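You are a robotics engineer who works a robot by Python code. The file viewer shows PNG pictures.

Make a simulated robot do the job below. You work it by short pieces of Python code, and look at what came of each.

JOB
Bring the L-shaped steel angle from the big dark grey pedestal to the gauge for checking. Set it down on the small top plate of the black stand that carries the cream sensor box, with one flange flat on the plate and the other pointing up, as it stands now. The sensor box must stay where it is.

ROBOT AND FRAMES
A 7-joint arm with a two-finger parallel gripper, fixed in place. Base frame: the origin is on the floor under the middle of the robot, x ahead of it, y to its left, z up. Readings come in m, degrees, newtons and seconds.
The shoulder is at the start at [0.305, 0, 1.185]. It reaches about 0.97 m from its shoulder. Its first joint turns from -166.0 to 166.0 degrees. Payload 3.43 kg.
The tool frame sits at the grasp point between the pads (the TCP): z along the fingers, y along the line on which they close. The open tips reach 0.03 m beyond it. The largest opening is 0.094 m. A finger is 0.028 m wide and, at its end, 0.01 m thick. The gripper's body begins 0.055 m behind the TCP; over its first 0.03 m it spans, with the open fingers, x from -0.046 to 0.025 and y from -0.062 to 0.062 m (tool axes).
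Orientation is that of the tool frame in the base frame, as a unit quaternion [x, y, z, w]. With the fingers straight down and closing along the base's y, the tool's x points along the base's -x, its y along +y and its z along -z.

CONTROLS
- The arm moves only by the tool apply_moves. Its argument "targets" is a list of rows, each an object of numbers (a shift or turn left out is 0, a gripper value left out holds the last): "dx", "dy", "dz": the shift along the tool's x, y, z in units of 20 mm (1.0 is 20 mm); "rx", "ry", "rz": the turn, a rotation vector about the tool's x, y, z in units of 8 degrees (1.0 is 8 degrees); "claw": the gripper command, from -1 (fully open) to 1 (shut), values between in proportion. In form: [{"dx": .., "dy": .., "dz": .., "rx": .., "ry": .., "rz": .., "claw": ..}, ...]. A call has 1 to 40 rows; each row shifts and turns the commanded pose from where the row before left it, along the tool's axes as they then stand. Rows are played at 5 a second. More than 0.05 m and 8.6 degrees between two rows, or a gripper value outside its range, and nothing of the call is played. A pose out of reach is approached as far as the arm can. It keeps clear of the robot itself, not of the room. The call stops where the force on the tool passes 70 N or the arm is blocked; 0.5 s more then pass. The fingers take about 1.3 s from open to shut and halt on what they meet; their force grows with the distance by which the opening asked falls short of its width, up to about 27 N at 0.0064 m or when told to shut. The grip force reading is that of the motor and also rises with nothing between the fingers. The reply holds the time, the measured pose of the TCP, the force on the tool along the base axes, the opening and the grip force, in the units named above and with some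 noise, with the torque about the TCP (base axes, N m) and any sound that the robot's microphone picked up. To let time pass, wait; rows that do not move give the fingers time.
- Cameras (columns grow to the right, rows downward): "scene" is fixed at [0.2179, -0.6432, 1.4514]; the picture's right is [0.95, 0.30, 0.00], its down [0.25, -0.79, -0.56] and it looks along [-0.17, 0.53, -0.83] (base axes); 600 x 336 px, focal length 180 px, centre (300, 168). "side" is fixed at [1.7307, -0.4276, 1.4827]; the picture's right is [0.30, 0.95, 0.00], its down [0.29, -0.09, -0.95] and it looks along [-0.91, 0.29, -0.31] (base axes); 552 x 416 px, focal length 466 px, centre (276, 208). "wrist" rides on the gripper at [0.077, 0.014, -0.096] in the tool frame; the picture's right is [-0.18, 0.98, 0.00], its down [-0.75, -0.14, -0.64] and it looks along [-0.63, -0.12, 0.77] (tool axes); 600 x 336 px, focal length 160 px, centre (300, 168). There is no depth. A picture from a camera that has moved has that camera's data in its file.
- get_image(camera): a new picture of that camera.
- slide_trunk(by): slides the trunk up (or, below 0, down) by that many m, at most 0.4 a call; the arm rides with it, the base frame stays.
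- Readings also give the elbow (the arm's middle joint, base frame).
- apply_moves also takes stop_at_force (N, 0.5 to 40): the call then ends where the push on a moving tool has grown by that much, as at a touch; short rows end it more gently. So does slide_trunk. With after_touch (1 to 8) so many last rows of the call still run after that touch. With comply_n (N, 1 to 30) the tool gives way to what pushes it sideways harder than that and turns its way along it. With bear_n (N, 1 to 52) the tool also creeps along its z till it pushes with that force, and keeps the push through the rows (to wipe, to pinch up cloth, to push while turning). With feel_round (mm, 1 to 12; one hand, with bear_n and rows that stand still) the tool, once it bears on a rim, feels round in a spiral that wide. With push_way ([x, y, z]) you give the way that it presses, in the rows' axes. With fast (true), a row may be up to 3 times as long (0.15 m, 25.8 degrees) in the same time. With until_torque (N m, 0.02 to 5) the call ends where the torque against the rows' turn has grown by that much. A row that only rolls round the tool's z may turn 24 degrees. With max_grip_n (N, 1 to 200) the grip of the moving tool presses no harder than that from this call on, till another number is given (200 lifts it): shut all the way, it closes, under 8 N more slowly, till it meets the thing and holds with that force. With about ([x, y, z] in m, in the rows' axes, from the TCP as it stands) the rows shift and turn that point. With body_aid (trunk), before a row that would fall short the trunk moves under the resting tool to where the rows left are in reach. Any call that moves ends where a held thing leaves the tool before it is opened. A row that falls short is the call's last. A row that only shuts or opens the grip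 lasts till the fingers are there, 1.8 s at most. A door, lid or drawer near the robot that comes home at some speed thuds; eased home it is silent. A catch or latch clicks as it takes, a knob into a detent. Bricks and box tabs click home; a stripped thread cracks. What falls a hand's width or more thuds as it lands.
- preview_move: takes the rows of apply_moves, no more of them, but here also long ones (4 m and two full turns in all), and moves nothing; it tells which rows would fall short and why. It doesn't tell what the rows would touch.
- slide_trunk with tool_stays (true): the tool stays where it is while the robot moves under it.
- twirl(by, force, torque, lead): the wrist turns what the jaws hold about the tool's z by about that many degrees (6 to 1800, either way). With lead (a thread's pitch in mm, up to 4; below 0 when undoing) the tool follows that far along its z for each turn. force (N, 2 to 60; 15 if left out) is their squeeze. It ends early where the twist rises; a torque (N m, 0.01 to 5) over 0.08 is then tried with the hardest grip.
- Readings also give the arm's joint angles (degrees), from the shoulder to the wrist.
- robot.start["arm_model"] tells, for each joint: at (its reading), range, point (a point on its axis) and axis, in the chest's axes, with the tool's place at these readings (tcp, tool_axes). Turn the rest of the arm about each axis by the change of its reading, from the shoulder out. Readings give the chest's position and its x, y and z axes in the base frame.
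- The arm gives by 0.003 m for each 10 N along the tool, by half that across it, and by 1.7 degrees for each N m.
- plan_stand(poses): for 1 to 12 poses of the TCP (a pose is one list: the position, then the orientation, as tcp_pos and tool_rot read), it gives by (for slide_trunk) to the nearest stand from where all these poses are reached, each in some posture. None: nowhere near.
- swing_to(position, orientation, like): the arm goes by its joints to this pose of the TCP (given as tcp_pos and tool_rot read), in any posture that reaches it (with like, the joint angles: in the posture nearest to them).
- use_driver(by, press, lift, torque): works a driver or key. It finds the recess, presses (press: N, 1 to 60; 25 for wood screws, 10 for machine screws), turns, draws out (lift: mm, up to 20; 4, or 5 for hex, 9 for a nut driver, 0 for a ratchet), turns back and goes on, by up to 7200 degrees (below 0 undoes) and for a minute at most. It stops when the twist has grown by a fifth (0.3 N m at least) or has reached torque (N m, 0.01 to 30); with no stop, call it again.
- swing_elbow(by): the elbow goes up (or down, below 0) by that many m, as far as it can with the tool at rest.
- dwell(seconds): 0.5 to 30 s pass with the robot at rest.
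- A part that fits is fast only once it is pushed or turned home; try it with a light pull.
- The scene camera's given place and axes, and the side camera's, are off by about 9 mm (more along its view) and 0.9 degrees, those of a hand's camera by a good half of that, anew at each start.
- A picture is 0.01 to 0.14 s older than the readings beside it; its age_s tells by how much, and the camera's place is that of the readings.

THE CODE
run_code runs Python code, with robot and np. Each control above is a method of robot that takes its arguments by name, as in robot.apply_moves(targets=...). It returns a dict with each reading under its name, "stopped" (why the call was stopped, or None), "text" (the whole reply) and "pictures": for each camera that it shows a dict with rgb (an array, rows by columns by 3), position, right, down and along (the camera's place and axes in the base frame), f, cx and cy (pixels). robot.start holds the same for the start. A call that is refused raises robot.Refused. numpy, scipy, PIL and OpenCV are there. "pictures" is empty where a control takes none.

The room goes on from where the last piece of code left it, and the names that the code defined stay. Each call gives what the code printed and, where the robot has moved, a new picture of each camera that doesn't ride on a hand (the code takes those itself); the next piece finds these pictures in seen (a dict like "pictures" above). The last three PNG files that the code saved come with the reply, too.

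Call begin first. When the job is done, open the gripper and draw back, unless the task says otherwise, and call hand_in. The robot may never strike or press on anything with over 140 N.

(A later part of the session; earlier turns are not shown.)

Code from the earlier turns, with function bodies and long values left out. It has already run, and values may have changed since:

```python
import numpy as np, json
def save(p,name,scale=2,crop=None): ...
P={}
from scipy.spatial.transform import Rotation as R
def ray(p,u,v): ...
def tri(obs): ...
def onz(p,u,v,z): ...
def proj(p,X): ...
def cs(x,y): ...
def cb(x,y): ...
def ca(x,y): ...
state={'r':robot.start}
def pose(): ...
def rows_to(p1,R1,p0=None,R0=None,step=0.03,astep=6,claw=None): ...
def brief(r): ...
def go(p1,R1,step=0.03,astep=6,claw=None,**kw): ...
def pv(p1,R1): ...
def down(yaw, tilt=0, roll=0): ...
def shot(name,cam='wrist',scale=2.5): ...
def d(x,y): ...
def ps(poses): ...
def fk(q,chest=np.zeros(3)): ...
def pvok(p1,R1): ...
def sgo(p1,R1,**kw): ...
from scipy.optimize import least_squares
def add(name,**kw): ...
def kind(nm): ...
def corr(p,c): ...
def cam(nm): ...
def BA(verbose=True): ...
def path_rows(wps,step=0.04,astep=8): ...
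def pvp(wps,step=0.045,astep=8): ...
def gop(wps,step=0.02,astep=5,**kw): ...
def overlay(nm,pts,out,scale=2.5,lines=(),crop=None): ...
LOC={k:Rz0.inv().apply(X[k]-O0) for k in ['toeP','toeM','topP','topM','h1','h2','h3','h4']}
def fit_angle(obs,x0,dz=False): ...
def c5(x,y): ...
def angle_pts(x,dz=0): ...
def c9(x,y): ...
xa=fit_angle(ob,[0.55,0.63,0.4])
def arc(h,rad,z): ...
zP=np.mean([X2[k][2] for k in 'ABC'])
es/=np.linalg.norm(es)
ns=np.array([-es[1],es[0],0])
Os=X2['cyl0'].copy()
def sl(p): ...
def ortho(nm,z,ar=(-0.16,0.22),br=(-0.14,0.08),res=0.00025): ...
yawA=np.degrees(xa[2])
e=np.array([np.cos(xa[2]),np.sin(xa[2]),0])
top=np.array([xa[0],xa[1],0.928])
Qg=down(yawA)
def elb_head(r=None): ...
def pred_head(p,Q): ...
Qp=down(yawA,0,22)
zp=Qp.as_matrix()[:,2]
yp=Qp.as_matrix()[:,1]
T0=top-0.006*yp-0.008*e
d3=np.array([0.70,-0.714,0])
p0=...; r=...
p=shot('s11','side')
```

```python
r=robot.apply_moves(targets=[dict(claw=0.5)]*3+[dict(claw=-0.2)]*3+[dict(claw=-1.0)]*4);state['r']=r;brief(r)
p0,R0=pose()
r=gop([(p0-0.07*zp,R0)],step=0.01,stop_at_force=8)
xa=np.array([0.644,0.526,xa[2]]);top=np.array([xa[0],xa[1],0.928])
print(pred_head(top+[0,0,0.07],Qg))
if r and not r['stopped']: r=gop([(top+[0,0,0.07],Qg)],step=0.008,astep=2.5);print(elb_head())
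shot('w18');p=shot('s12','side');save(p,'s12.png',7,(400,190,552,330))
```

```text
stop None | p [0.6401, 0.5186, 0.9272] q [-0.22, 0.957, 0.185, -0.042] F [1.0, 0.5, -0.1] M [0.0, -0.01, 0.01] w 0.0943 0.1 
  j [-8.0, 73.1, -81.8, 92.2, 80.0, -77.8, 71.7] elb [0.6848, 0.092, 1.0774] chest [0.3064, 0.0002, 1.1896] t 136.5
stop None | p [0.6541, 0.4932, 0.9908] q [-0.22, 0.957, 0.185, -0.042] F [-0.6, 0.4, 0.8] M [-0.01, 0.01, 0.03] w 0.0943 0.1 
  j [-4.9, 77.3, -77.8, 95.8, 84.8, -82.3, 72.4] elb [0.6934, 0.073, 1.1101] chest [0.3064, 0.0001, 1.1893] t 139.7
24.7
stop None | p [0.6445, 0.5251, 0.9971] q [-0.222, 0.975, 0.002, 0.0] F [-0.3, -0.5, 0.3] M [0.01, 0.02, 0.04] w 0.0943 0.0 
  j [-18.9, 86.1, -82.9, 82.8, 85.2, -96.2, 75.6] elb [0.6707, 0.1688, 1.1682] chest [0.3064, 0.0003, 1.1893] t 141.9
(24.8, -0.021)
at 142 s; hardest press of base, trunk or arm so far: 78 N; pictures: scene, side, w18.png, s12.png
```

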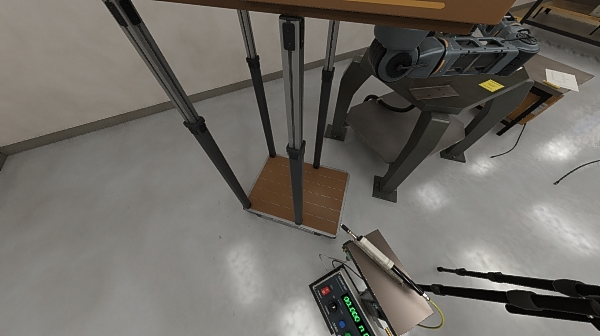

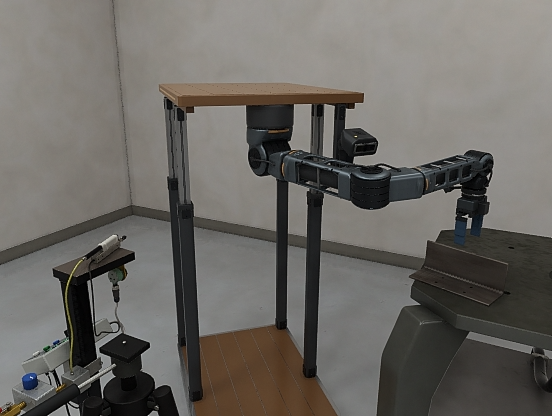

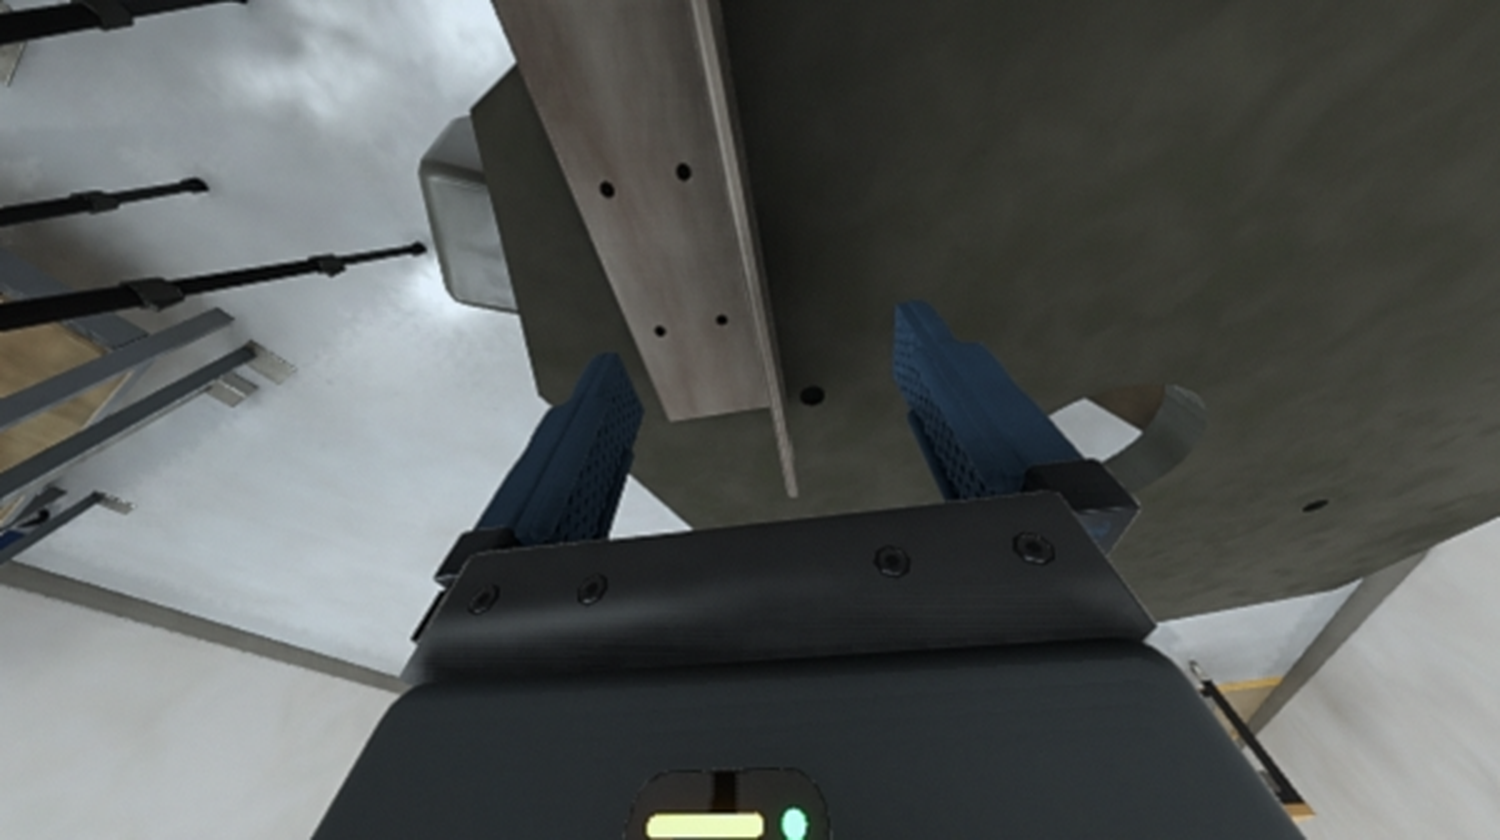

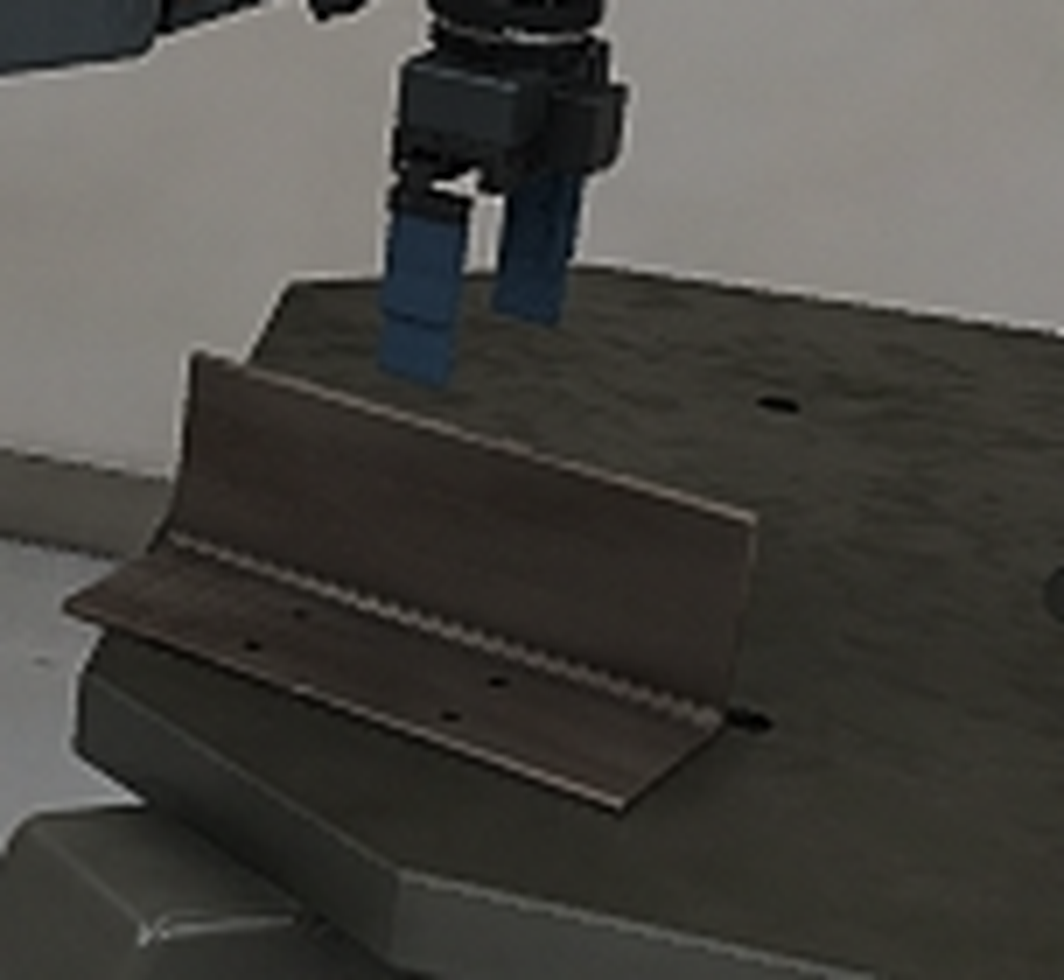

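```python
def c12(x,y): return 400+x/7,190+y/7
ob={'w18':dict(toeP=d(669,421),topP=d(794,497),h1=d(660,331),h2=d(722,320),h3=d(607,189),h4=d(683,171)),
    's12':dict(toeM=c12(63,605),toeP=c12(622,805),topM=c12(195,353),topP=c12(756,515),h1=c12(449,716),h2=c12(497,682),h3=c12(253,646))}
xa=fit_angle(ob,[0.644,0.526,0.45]);fit_angle(ob,[0.644,0.526,0.45],True)
yawA=np.degrees(xa[2]);e=np.array([np.cos(xa[2]),np.sin(xa[2]),0]);n=np.array([-e[1],e[0],0])
top=np.array([xa[0],xa[1],0.928]);TILT=-17;Qg=down(yawA,TILT)
Tg=top+[0,0,-0.016]+0.002*e+0.0007*n
yawS=np.degrees(np.arctan2(es[1],es[0]));Qs=down(yawS,TILT)
Tpl=Os+0.064*es-0.022*ns+[0,0,zP+0.084]
print('grip',Tg.round(4),pred_head(Tg,Qg),'place',Tpl.round(4),pred_head(Tpl,Qs),pred_head(Tpl,down(yawS)))
r=gop([(Tg+[0,0,0.075],Qg)],step=0.008,astep=2.5);print(elb_head())
if r and not r['stopped'] and elb_head()[0]<35:
    r=gop([(Tg,Qg)],step=0.008,stop_at_force=8);print(elb_head())
shot('w19');overlay('w19',angle_pts(xa)+[top],'w19.png')
shot('s13','side');overlay('s13',angle_pts(xa)+[top],'s13.png',7,crop=(400,190,552,330))
```

```text
fit [0.6436 0.5253] 25.88 dz 0.0 res [1.5 0.9 0.6 0.1 0.  0.4 0.4 1.1 0.5 0.8 0.4 0.4 0.4]
fit [0.6433 0.5253] 25.88 dz 0.0014 res [1.3 0.9 0.4 0.3 0.2 0.3 0.4 0.6 0.4 0.4 0.2 0.1 0.6]
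grip [0.6451 0.5268 0.912 ] 29.9 place [ 0.4539 -0.5824  1.0233] -102.1 -111.1
stop None | p [0.6421, 0.5272, 0.9889] q [-0.219, 0.964, -0.035, -0.145] F [0.0, 0.2, -0.1] M [-0.04, -0.02, -0.02] w 0.0943 0.1 
  j [-23.7, 84.4, -80.8, 67.3, 96.9, -103.4, 67.1] elb [0.6563, 0.1972, 1.1541] chest [0.3078, 0.0002, 1.1845] t 143.7
(29.5, -0.03)
stop None | p [0.6471, 0.5262, 0.911] q [-0.224, 0.964, -0.035, -0.14] F [-0.1, -1.1, 0.4] M [0.01, 0.0, 0.0] w 0.0943 0.1 
  j [-23.7, 79.4, -84.4, 65.8, 92.7, -98.3, 63.9] elb [0.6536, 0.1927, 1.1128] chest [0.3063, 0.0013, 1.184] t 147.3
(28.9, -0.071)
at 147 s; hardest press of base, trunk or arm so far: 78 N; pictures: scene, side, w19.png, s13.png
```

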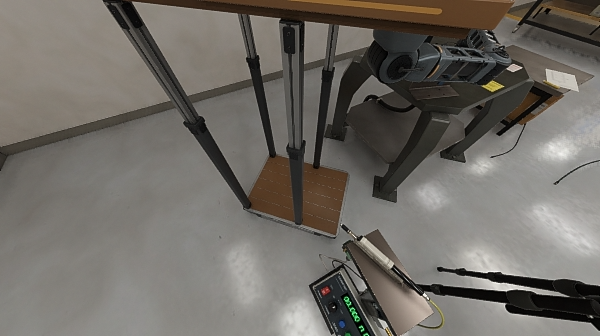

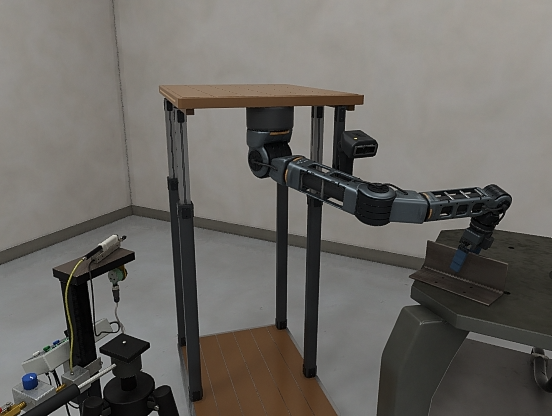

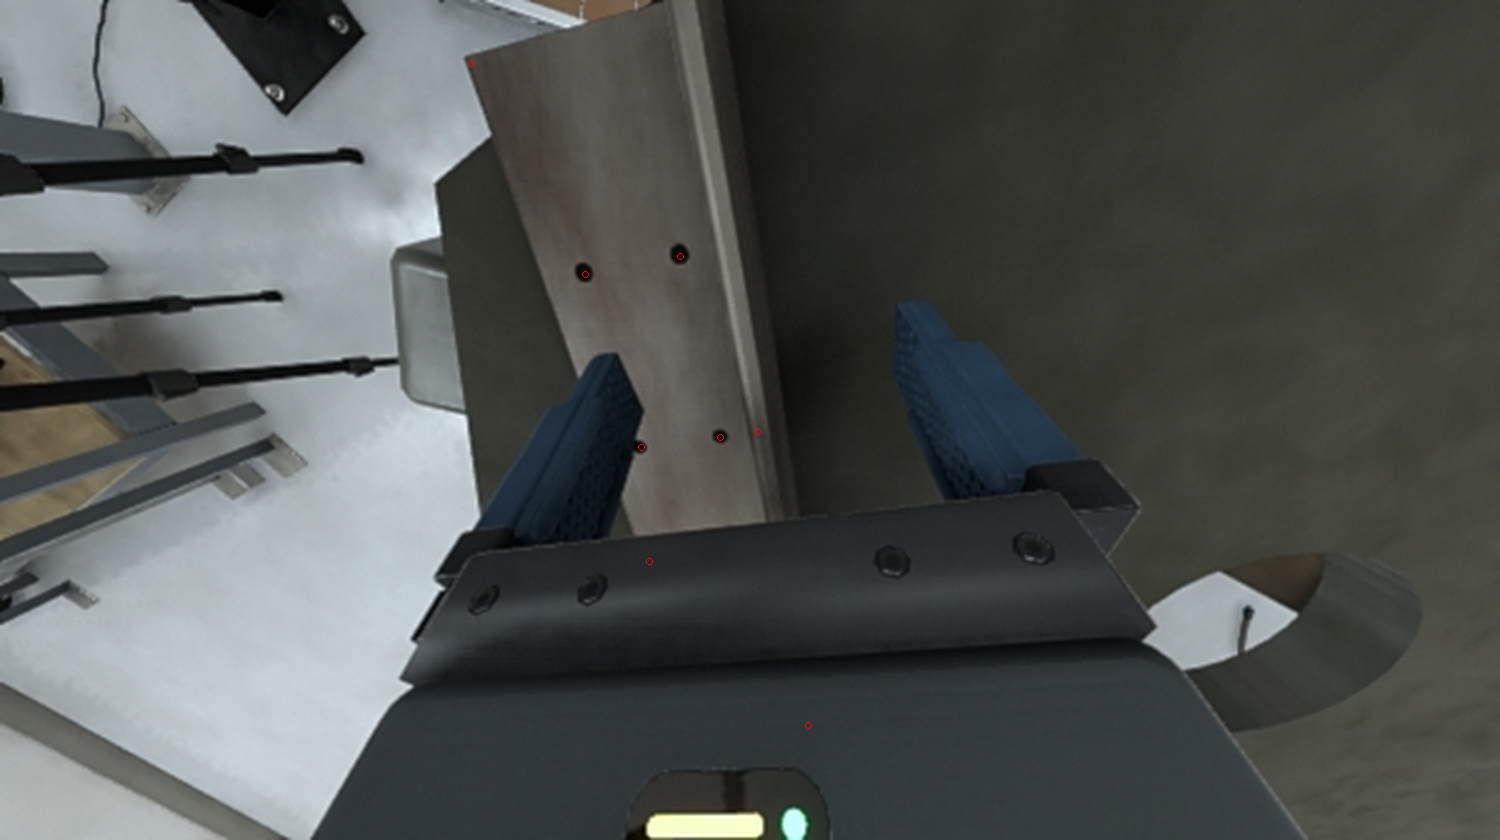

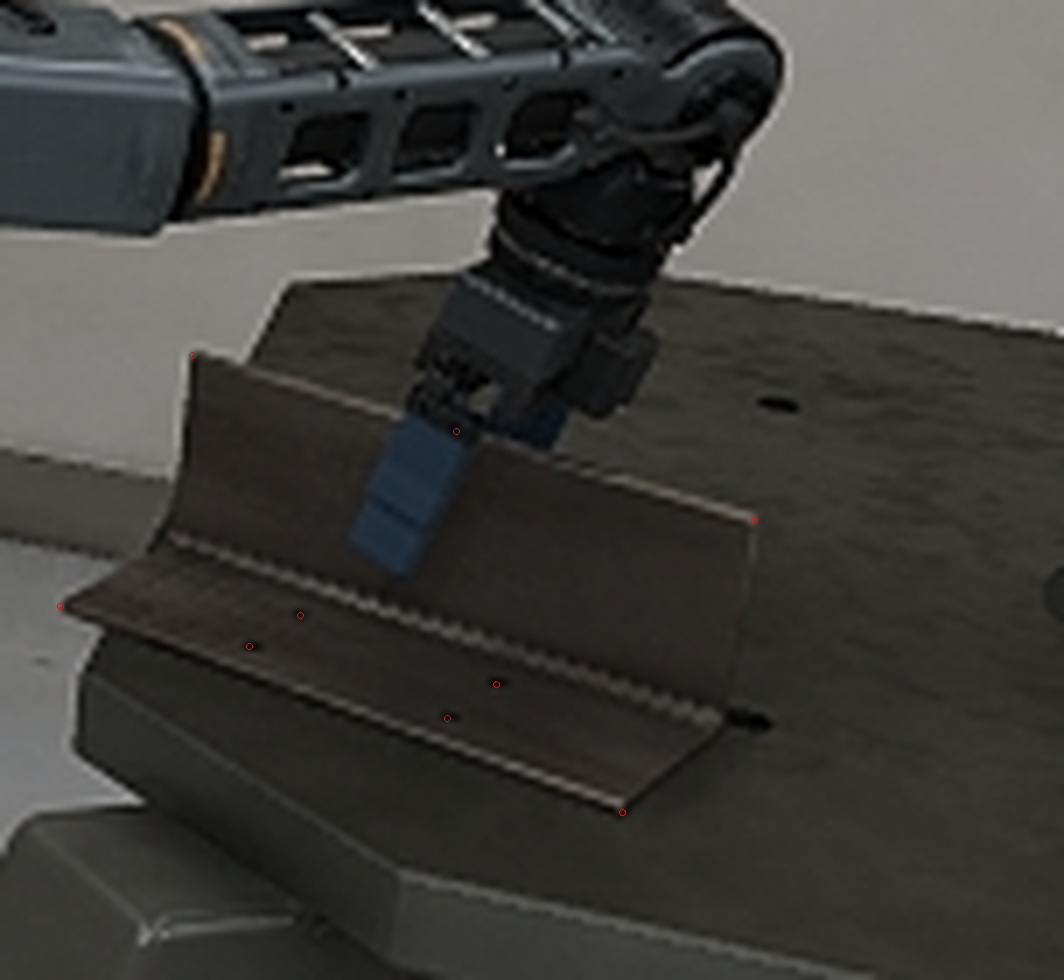

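```python
Tg2=Tg+[0,0,0.002]
r=gop([(Tg2,Qg)],step=0.002,astep=1)
r=robot.apply_moves(targets=[dict(claw=0.3)]*3+[dict(claw=0.7)]*2,max_grip_n=200);state['r']=r
r=robot.apply_moves(targets=[dict(claw=1.0)]+[dict(dx=0.0)]*4,max_grip_n=200);state['r']=r;print(r['text'])
pG,RG=pose();shot('g0')
r=gop([(pG+[0,0,0.025],RG)],step=0.003)
r=robot.dwell(seconds=1.0);state['r']=r;print(r['text'])
shot('g1');p=shot('s14','side');save(p,'s14.png',7,(400,190,552,330))
```

```text
stop None | p [0.6445, 0.5267, 0.914] q [-0.22, 0.964, -0.032, -0.145] F [-0.6, 0.3, 0.4] M [-0.02, 0.0, 0.0] w 0.0943 0.0 
  j [-23.6, 79.2, -83.9, 66.0, 93.1, -98.5, 64.5] elb [0.6504, 0.1967, 1.112] chest [0.3063, 0.0013, 1.184] t 148.1
time_s: 152.4
tcp_pos: [0.6448, 0.5266, 0.914]
tool_rot: [-0.22, 0.964, -0.033, -0.144]
ft_force: [0.0, -3.4, -0.1]
mean force: [-0.06, -1.92, -0.02]
moment: [-0.01, -0.01, 0.03]
grip_width: 0.0112
gripper_force: 26.6
joint angles: [-23.7, 79.3, -83.9, 65.9, 92.9, -98.6, 64.4]
elbow: [0.6518, 0.1951, 1.1102]
joints allow a turn about the tool's z of: [110.0, -230.0]
trunk travel left (down, up): [-0.3, 0.19]
chest position: [0.3063, 0.0012, 1.184]
chest axes: [[1.0, 0.0, -0.0016], [0.0, 1.0, -0.0009], [0.0016, 0.0009, 1.0]]
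hardest press of base, trunk or arm so far: 78 N
stops so far: 1
stop None | p [0.6452, 0.527, 0.9403] q [-0.221, 0.963, -0.029, -0.149] F [-0.4, -0.9, -22.9] M [0.45, 0.42, -0.23] w 0.0113 26.9 
  j [-23.6, 80.6, -82.0, 66.5, 94.0, -100.6, 65.3] elb [0.6536, 0.1951, 1.1259] chest [0.3071, 0.0027, 1.1829] t 154.7
time_s: 155.7
tcp_pos: [0.6444, 0.5281, 0.9388]
tool_rot: [-0.221, 0.963, -0.03, -0.149]
ft_force: [0.0, -0.2, -24.4]
mean force: [-0.15, 0.02, -24.46]
moment: [0.45, 0.26, -0.02]
grip_width: 0.0112
gripper_force: 26.6
joint angles: [-23.7, 80.6, -82.0, 66.4, 94.0, -100.6, 65.2]
elbow: [0.655, 0.1946, 1.1221]
trunk travel left (down, up): [-0.3, 0.19]
chest position: [0.3071, 0.0027, 1.1829]
chest axes: [[1.0, 0.0, -0.0021], [0.0, 1.0, -0.0017], [0.0021, 0.0017, 1.0]]
hardest press of base, trunk or arm so far: 78 N
stops so far: 1
at 156 s; hardest press of base, trunk or arm so far: 78 N; pictures: scene, side, g0.png, g1.png, s14.png
```

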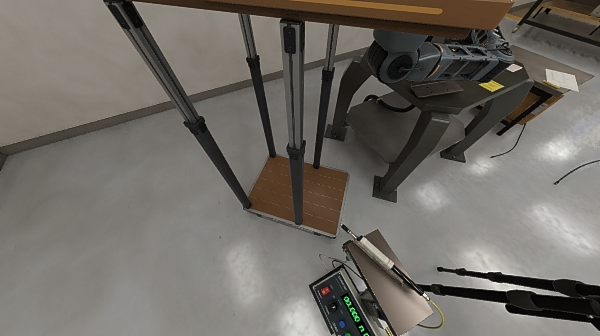

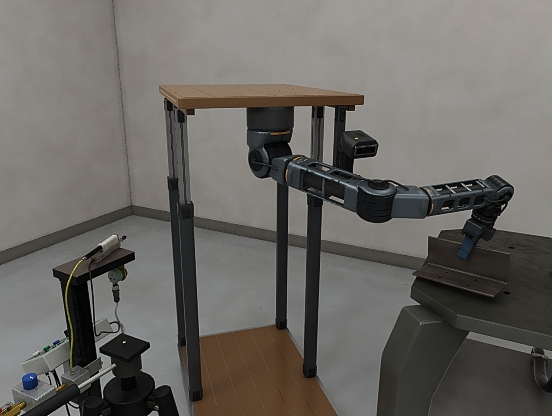

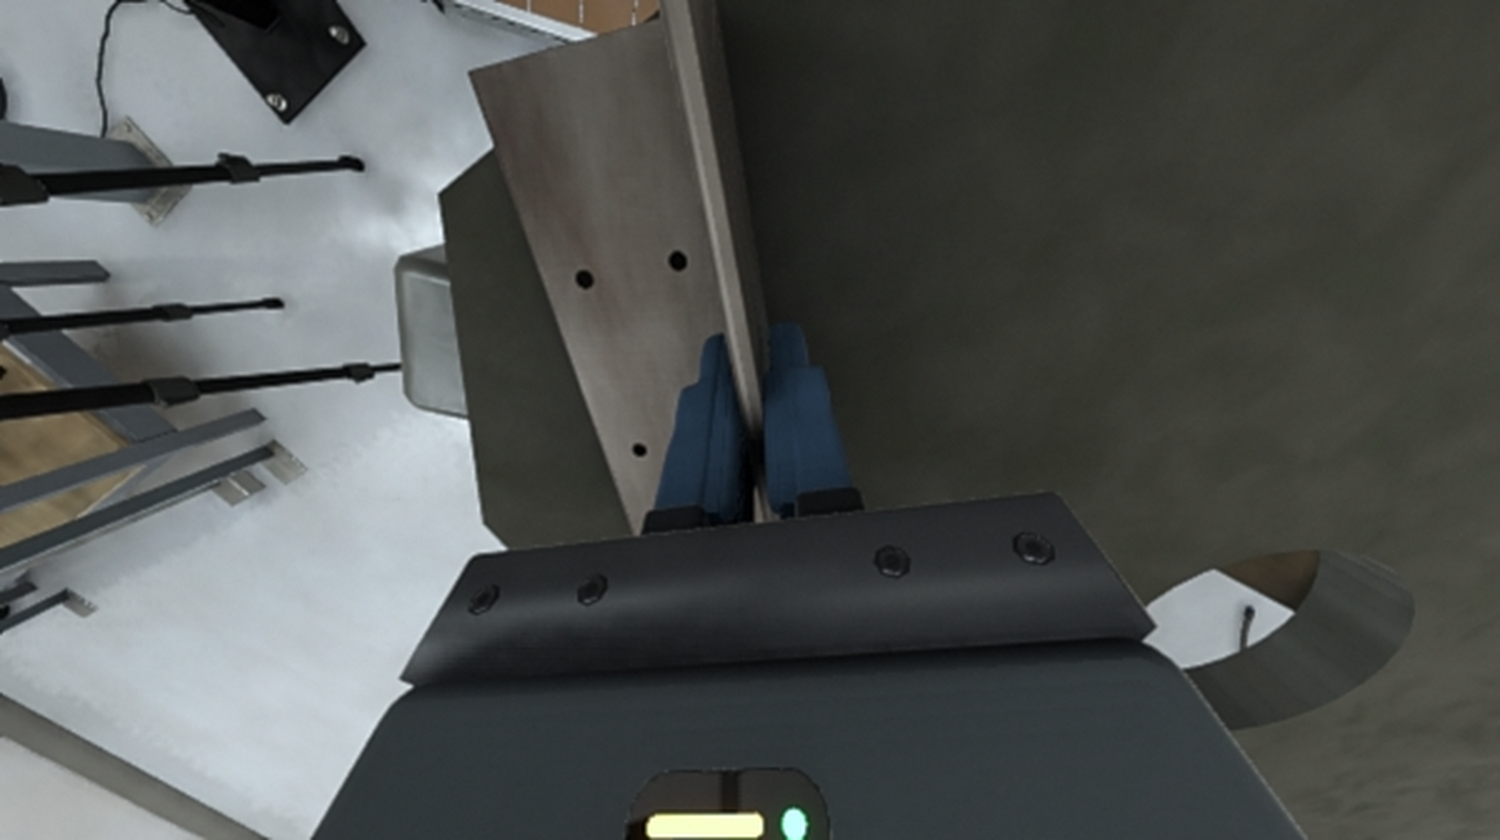

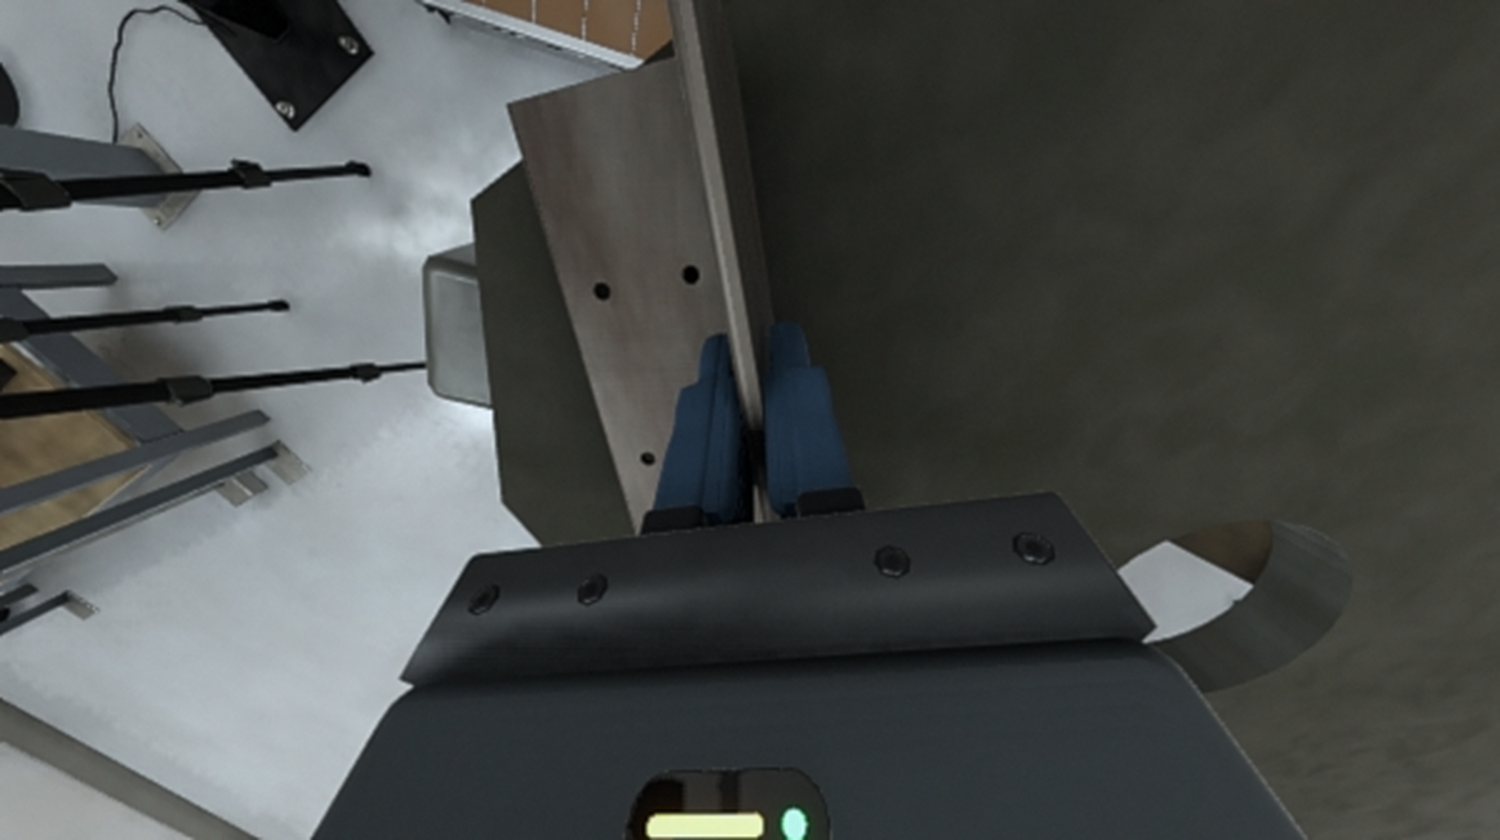

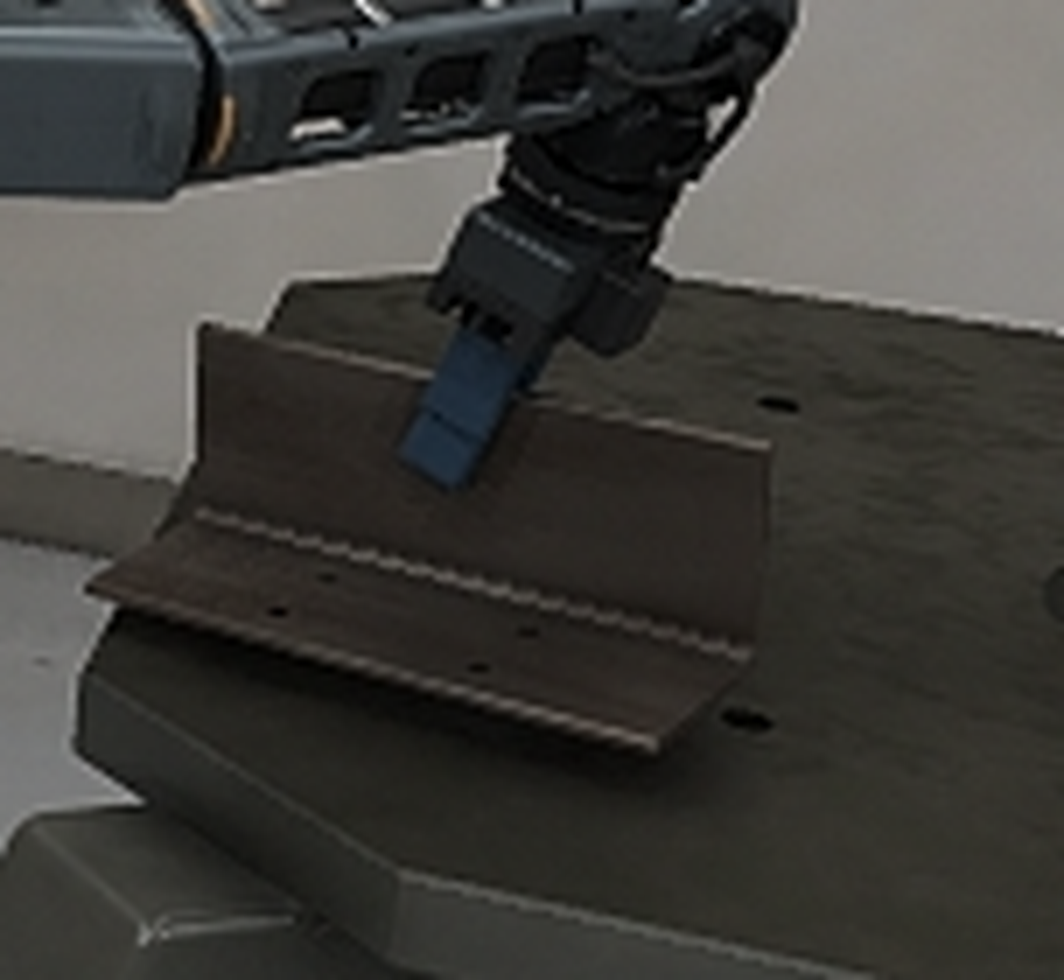

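```python
LC={k:v-[0,0,0.828] for k,v in LOC.items()}   # origin: under the flange's middle, at the bottom face
def blob(nm,uv,rad=7):
    g=np.asarray(P[nm]['rgb']).astype(float).mean(2);u,v=int(uv[0]),int(uv[1])
    pa=g[v-rad:v+rad+1,u-rad:u+rad+1];bg=np.median(pa);w=np.clip(bg*0.75-pa,0,None)
    yy,xx=np.mgrid[v-rad:v+rad+1,u-rad:u+rad+1]
    return ((w*xx).sum()/w.sum()+0.5,(w*yy).sum()/w.sum()+0.5)
def fit6(obs,p0,R0):
    cams={v:cam(v) for v in obs}
    def res(x):
        Rr=R.from_rotvec(x[3:])*R0
        return np.concatenate([proj(cams[v],Rr.apply(LC[k])+x[:3])-np.array(uv) for v in obs for k,uv in obs[v].items()])
    sol=least_squares(res,[*p0,0,0,0],x_scale=0.01);Rr=R.from_rotvec(sol.x[3:])*R0
    print('p',sol.x[:3].round(4),'yaw,pitch,roll',Rr.as_euler('ZYX',degrees=True).round(2),'res',np.linalg.norm(sol.fun.reshape(-1,2),axis=1).round(1))
    return sol.x[:3],Rr
r=robot.dwell(seconds=6);state['r']=r;brief(r)
shot('g2')
for nm in ['g1','g2']: print(nm,[np.round(blob(nm,d(*q),6),2) for q in [(602,291),(690,274)]],np.round(blob(nm,d(647,458),4),2))
ob={'g1':dict(toeM=d(507,104),h1=d(647,458),h3=d(602,291),h4=d(690,274)),
    's14':dict(toeM=c12(85,588),toeP=c12(657,745),topM=c12(201,323),topP=c12(772,442),h1=c12(479,667),h2=c12(528,632),h3=c12(279,610),h4=c12(328,577))}
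pa,Ra=fit6(ob,[xa[0],xa[1],0.85],R.from_euler('z',xa[2]))
p0,R0=pose();print('tcp in angle',Ra.inv().apply(p0-pa).round(4),(Ra.inv()*R0*R.from_quat([0,1,0,0]).inv()).as_euler('ZYX',degrees=True).round(1))
save(P['g2'],'g2.png',8,(240,100,360,220))
```

```text
stop None | p [0.6444, 0.5282, 0.9386] q [-0.221, 0.964, -0.031, -0.147] F [0.1, 0.4, -24.0] M [0.47, 0.28, 0.02] w 0.0113 26.9 
  j [-23.7, 80.6, -82.1, 66.4, 93.8, -100.6, 65.3] elb [0.6541, 0.1948, 1.1244] chest [0.3071, 0.0027, 1.1829] t 161.7
g1 [array([240.88, 116.54]), array([276.37, 109.96])] [259.14 183.59]
g2 [array([241.25, 116.62]), array([276.55, 110.01])] [259.43 183.6 ]
p [0.6479 0.5319 0.8519] yaw,pitch,roll [25.56 -4.02  1.01] res [0.3 1.2 0.5 0.7 1.1 0.7 0.3 0.9 0.8 0.8 1.  0.6]
tcp in angle [ 0.0013 -0.0003  0.0868] [-0.1 21.3 -0.8]
at 162 s; hardest press of base, trunk or arm so far: 78 N; pictures: scene, side, g2.png
```

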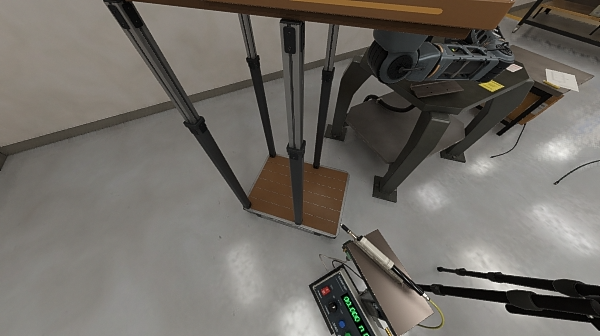

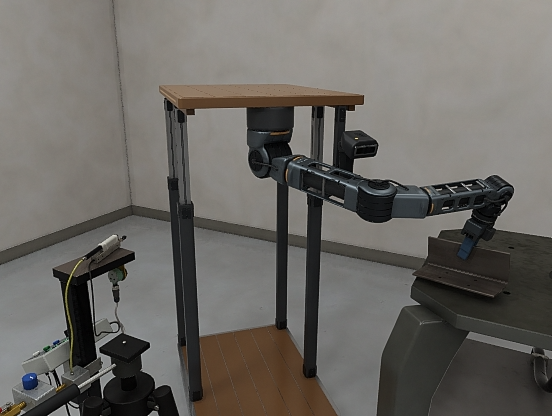

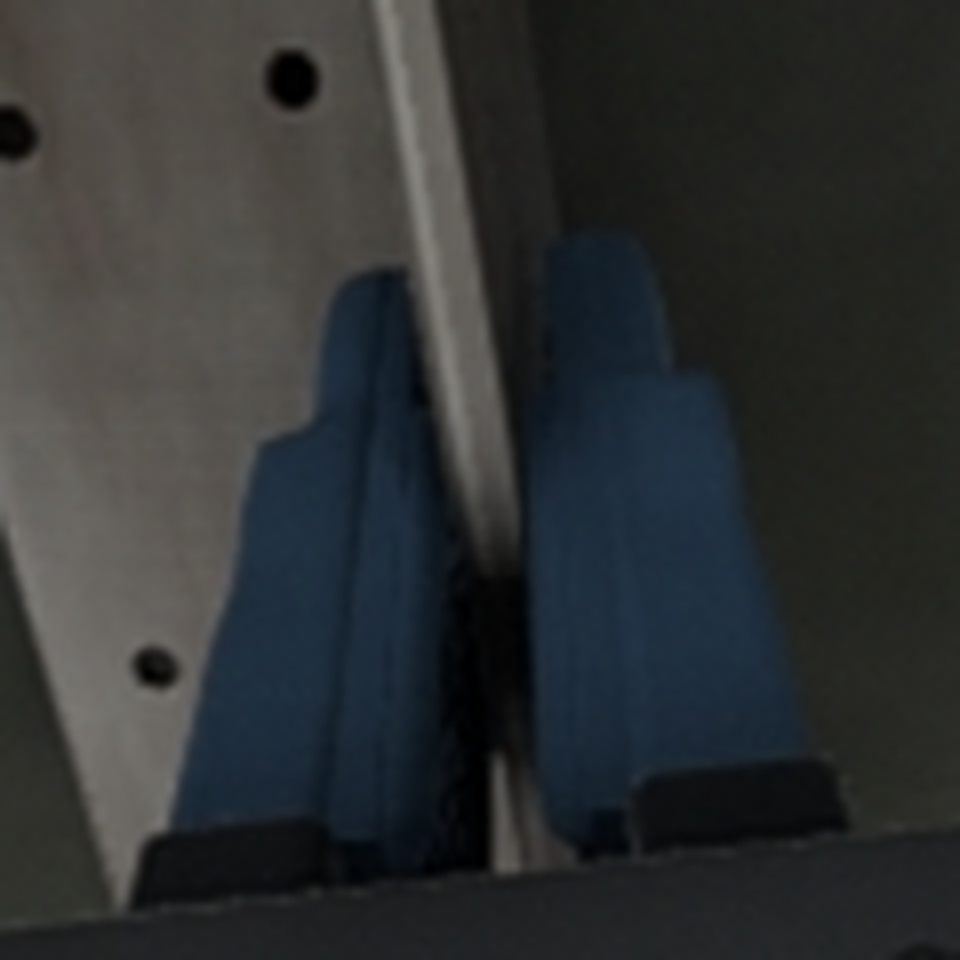

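```python
def holes(nm,guess=[(241.25,116.6),(276.5,110.0)]): 
    return np.array([blob(nm,g,7) for g in guess]).round(2)
p0,R0=pose()
def row_world(v,Rr=R0):
    l=Rr.inv().apply(v)/0.02;return dict(dx=float(l[0]),dy=float(l[1]),dz=float(l[2]))
Z=[dict(dx=0.0)]
rows=[row_world([0,0,0.02])]*2+Z*2+[row_world([0,-0.02,0])]*2+Z*2+[row_world([0,0,-0.015])]*2+Z*3
print(robot.preview_move(targets=rows)['text'])
r=robot.apply_moves(targets=rows);state['r']=r;brief(r);print(elb_head())
shot('g3');print(holes('g2'),holes('g3'))
```

```text
every row is in reach
stop None | p [0.6453, 0.4877, 0.9485] q [-0.22, 0.964, -0.029, -0.145] F [0.5, 0.5, -24.5] M [0.37, 0.34, -0.01] w 0.0116 27.0 
  j [-16.7, 83.3, -85.2, 76.5, 98.3, -99.1, 68.8] elb [0.677, 0.1528, 1.1364] chest [0.3072, 0.0011, 1.1765] t 164.9
(22.3, -0.04)
[[241.26 116.62]
 [276.55 110.01]] [[246.31 119.91]
 [280.37 113.53]]
at 165 s; hardest press of base, trunk or arm so far: 78 N; pictures: scene, side, g3.png
```

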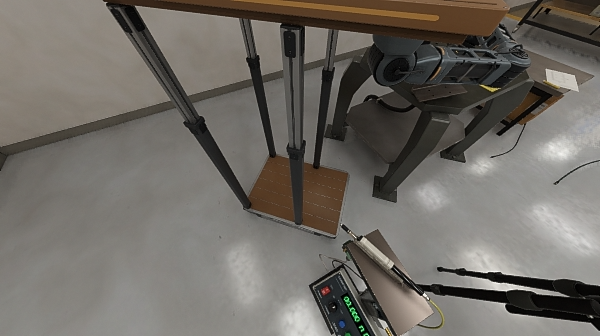

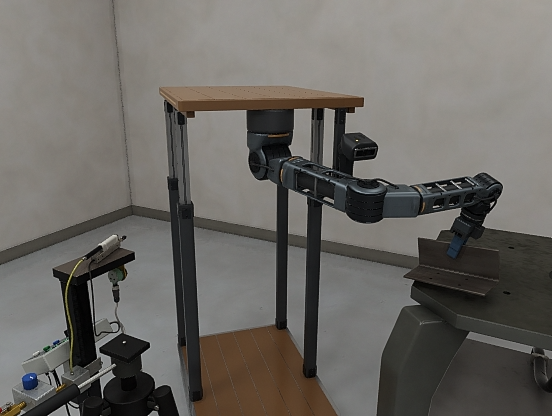

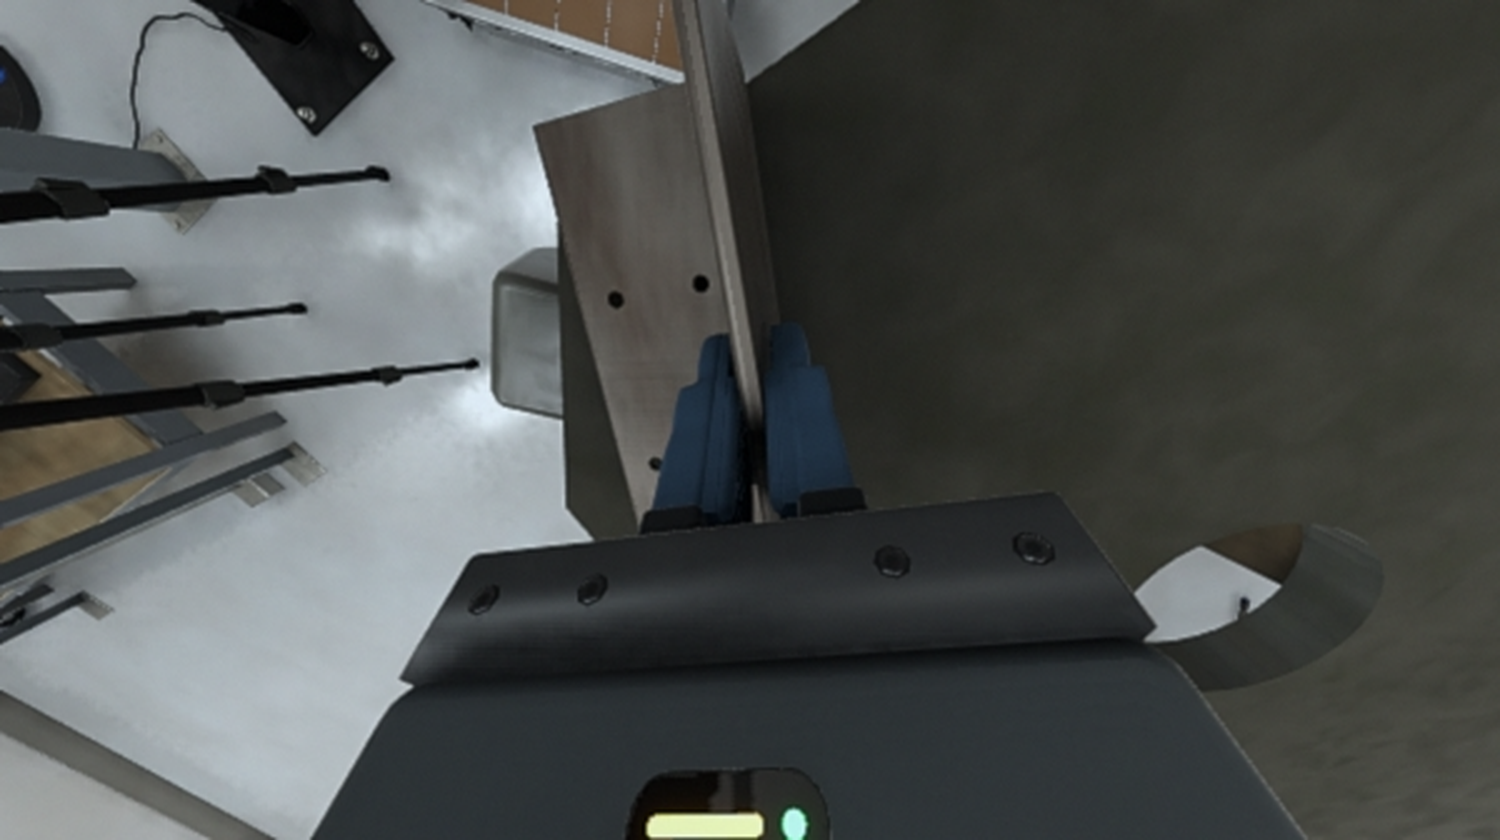

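```python
p=shot('s15','side');save(p,'s15.png',7,(390,190,542,330));save(P['g3'],'g3.png',8,(240,100,360,220))
ob={'g3':dict(toeM=d(533,126),h3=holes('g3')[0],h4=holes('g3')[1],h1=d(656,464))}
pa,Ra=fit6(ob,pa+[0,-0.04,0.01],Ra)
p0,R0=pose();print('tcp in angle',Ra.inv().apply(p0-pa).round(4),(Ra.inv()*R0*R.from_quat([0,1,0,0]).inv()).as_euler('ZYX',degrees=True).round(1))
r=robot.dwell(seconds=2);state['r']=r;print(r['text'])
```

```text
p [0.6528 0.4975 0.8564] yaw,pitch,roll [25.35 -7.52  1.04] res [0.1 0.4 0.2 0.2]
tcp in angle [ 0.0011 -0.004   0.0929] [-0.  24.5 -0.6]
time_s: 166.9
tcp_pos: [0.6453, 0.4877, 0.9485]
tool_rot: [-0.22, 0.964, -0.029, -0.145]
ft_force: [0.2, 0.0, -24.8]
mean force: [0.21, -0.03, -24.4]
moment: [0.37, 0.33, 0.02]
grip_width: 0.0116
gripper_force: 27.2
joint angles: [-16.7, 83.3, -85.2, 76.5, 98.3, -99.1, 68.8]
elbow: [0.677, 0.1528, 1.1364]
trunk travel left (down, up): [-0.292, 0.198]
chest position: [0.3072, 0.0011, 1.1765]
chest axes: [[1.0, 0.0, -0.0021], [0.0, 1.0, -0.0015], [0.0021, 0.0015, 1.0]]
hardest press of base, trunk or arm so far: 78 N
stops so far: 1
at 167 s; hardest press of base, trunk or arm so far: 78 N; pictures: scene, side, s15.png, g3.png
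```

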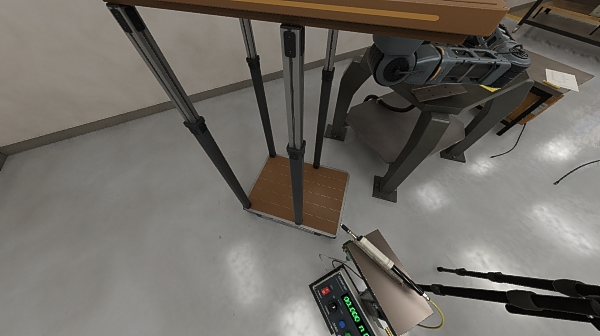

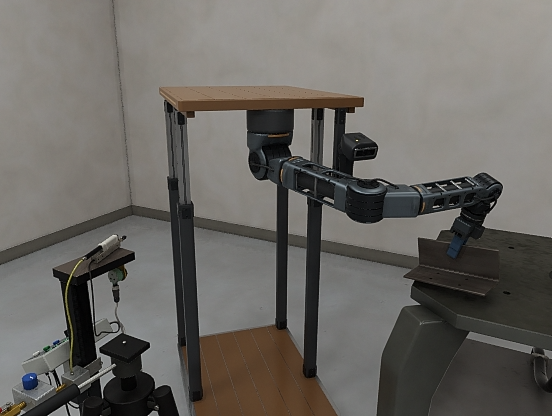

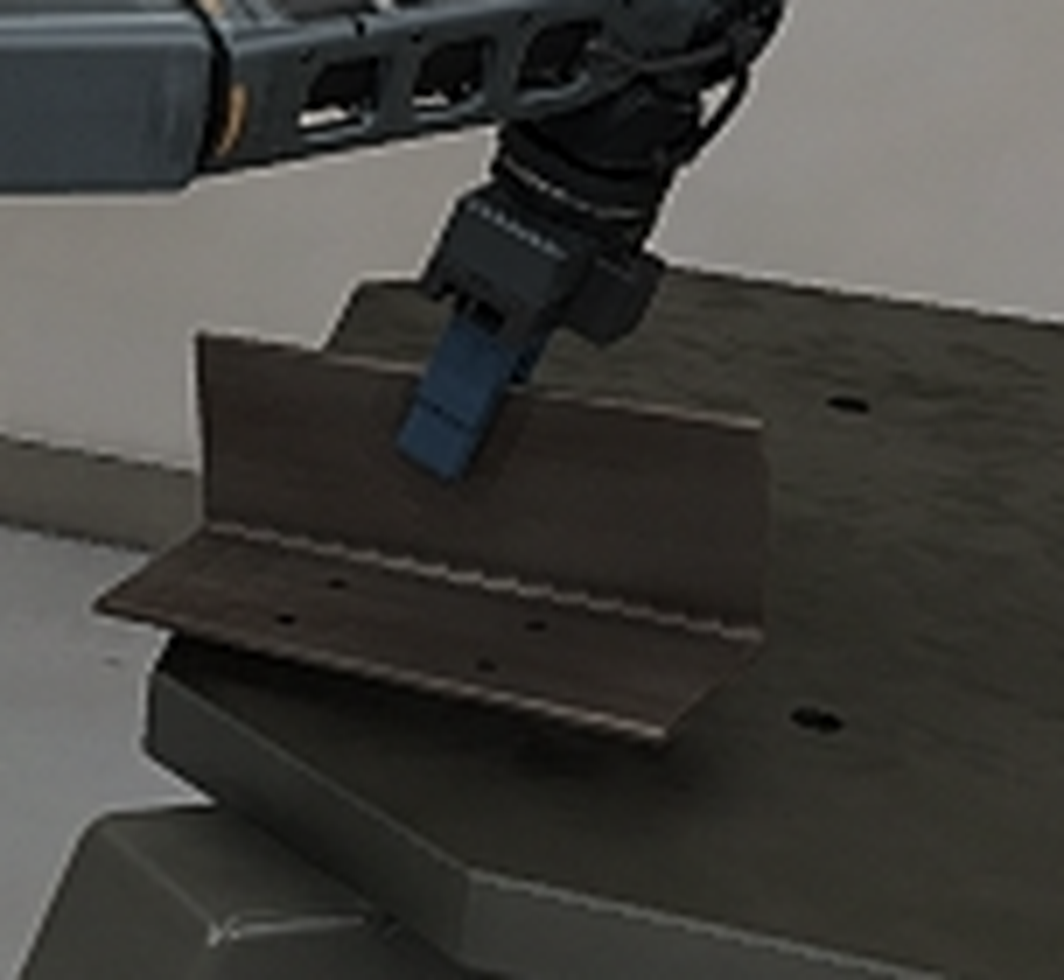

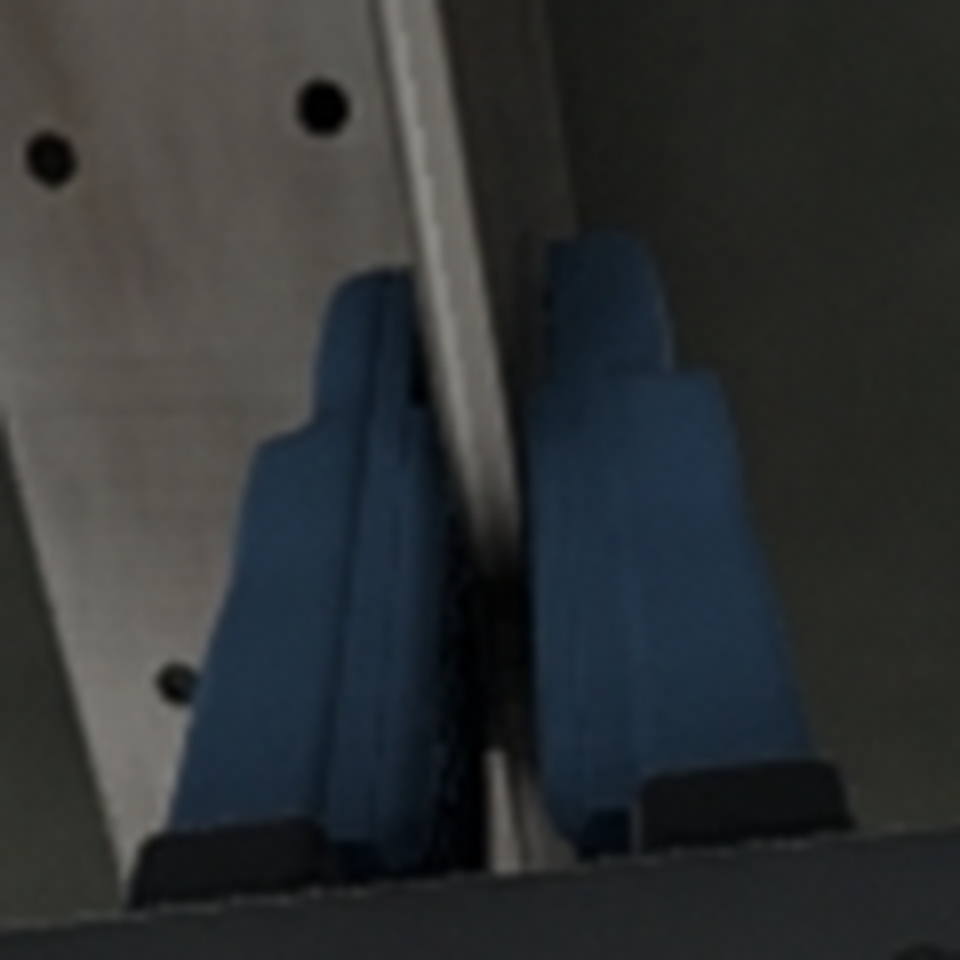

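```python
def c15(x,y): return 390+x/7,190+y/7
ob={'g3':dict(toeM=d(533,126),h3=holes('g3')[0],h4=holes('g3')[1],h1=d(656,464)),
    's15':dict(toeM=c15(93,607),toeP=c15(662,737),topM=c15(197,334),topP=c15(761,423),h1=c15(486,665),h2=c15(537,625),h3=c15(287,619),h4=c15(338,582))}
pa,Ra=fit6(ob,pa,Ra)
def rel(pa,Ra,p0,R0): print('tcp in angle',Ra.inv().apply(p0-pa).round(4),(Ra.inv()*R0*R.from_quat([0,1,0,0]).inv()).as_euler('ZYX',degrees=True).round(1))
rel(pa,Ra,*pose())
ob={'g0':dict(toeM=d(468,73),h3=d(585,279),h4=d(677,261),h1=d(640,450)),'s12':dict(toeM=c12(63,605),toeP=c12(622,805),topM=c12(195,353),topP=c12(756,515),h1=c12(449,716),h2=c12(497,682),h3=c12(253,646))}
rel(*fit6(ob,[xa[0],xa[1],0.828],R.from_euler('z',xa[2])),pG,RG)
print([ (Ra.apply([a,b,0])+pa).round(3) for a in(-0.127,0.127) for b in (0.003,-0.098)])
```

```text
p [0.6523 0.4978 0.86  ] yaw,pitch,roll [25.46 -7.34  3.43] res [0.4 0.3 0.1 0.5 0.7 0.1 0.  0.1 0.4 0.4 0.6 0.3]
tcp in angle [ 0.0007 -0.0008  0.0893] [-1.2 24.3 -3.2]
p [0.644  0.5248 0.8287] yaw,pitch,roll [26.04 -0.19 -0.85] res [0.3 0.7 0.3 0.4 0.4 0.5 0.4 0.2 0.1 0.1 0.5]
tcp in angle [ 0.0018 -0.      0.0853] [-0.1 17.2  0.9]
[array([0.537, 0.446, 0.844]), array([0.581, 0.356, 0.838]), array([0.765, 0.555, 0.876]), array([0.809, 0.464, 0.87 ])]
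at 167 s; hardest press of base, trunk or arm so far: 78 N; pictures: none, as the robot has not moved
```

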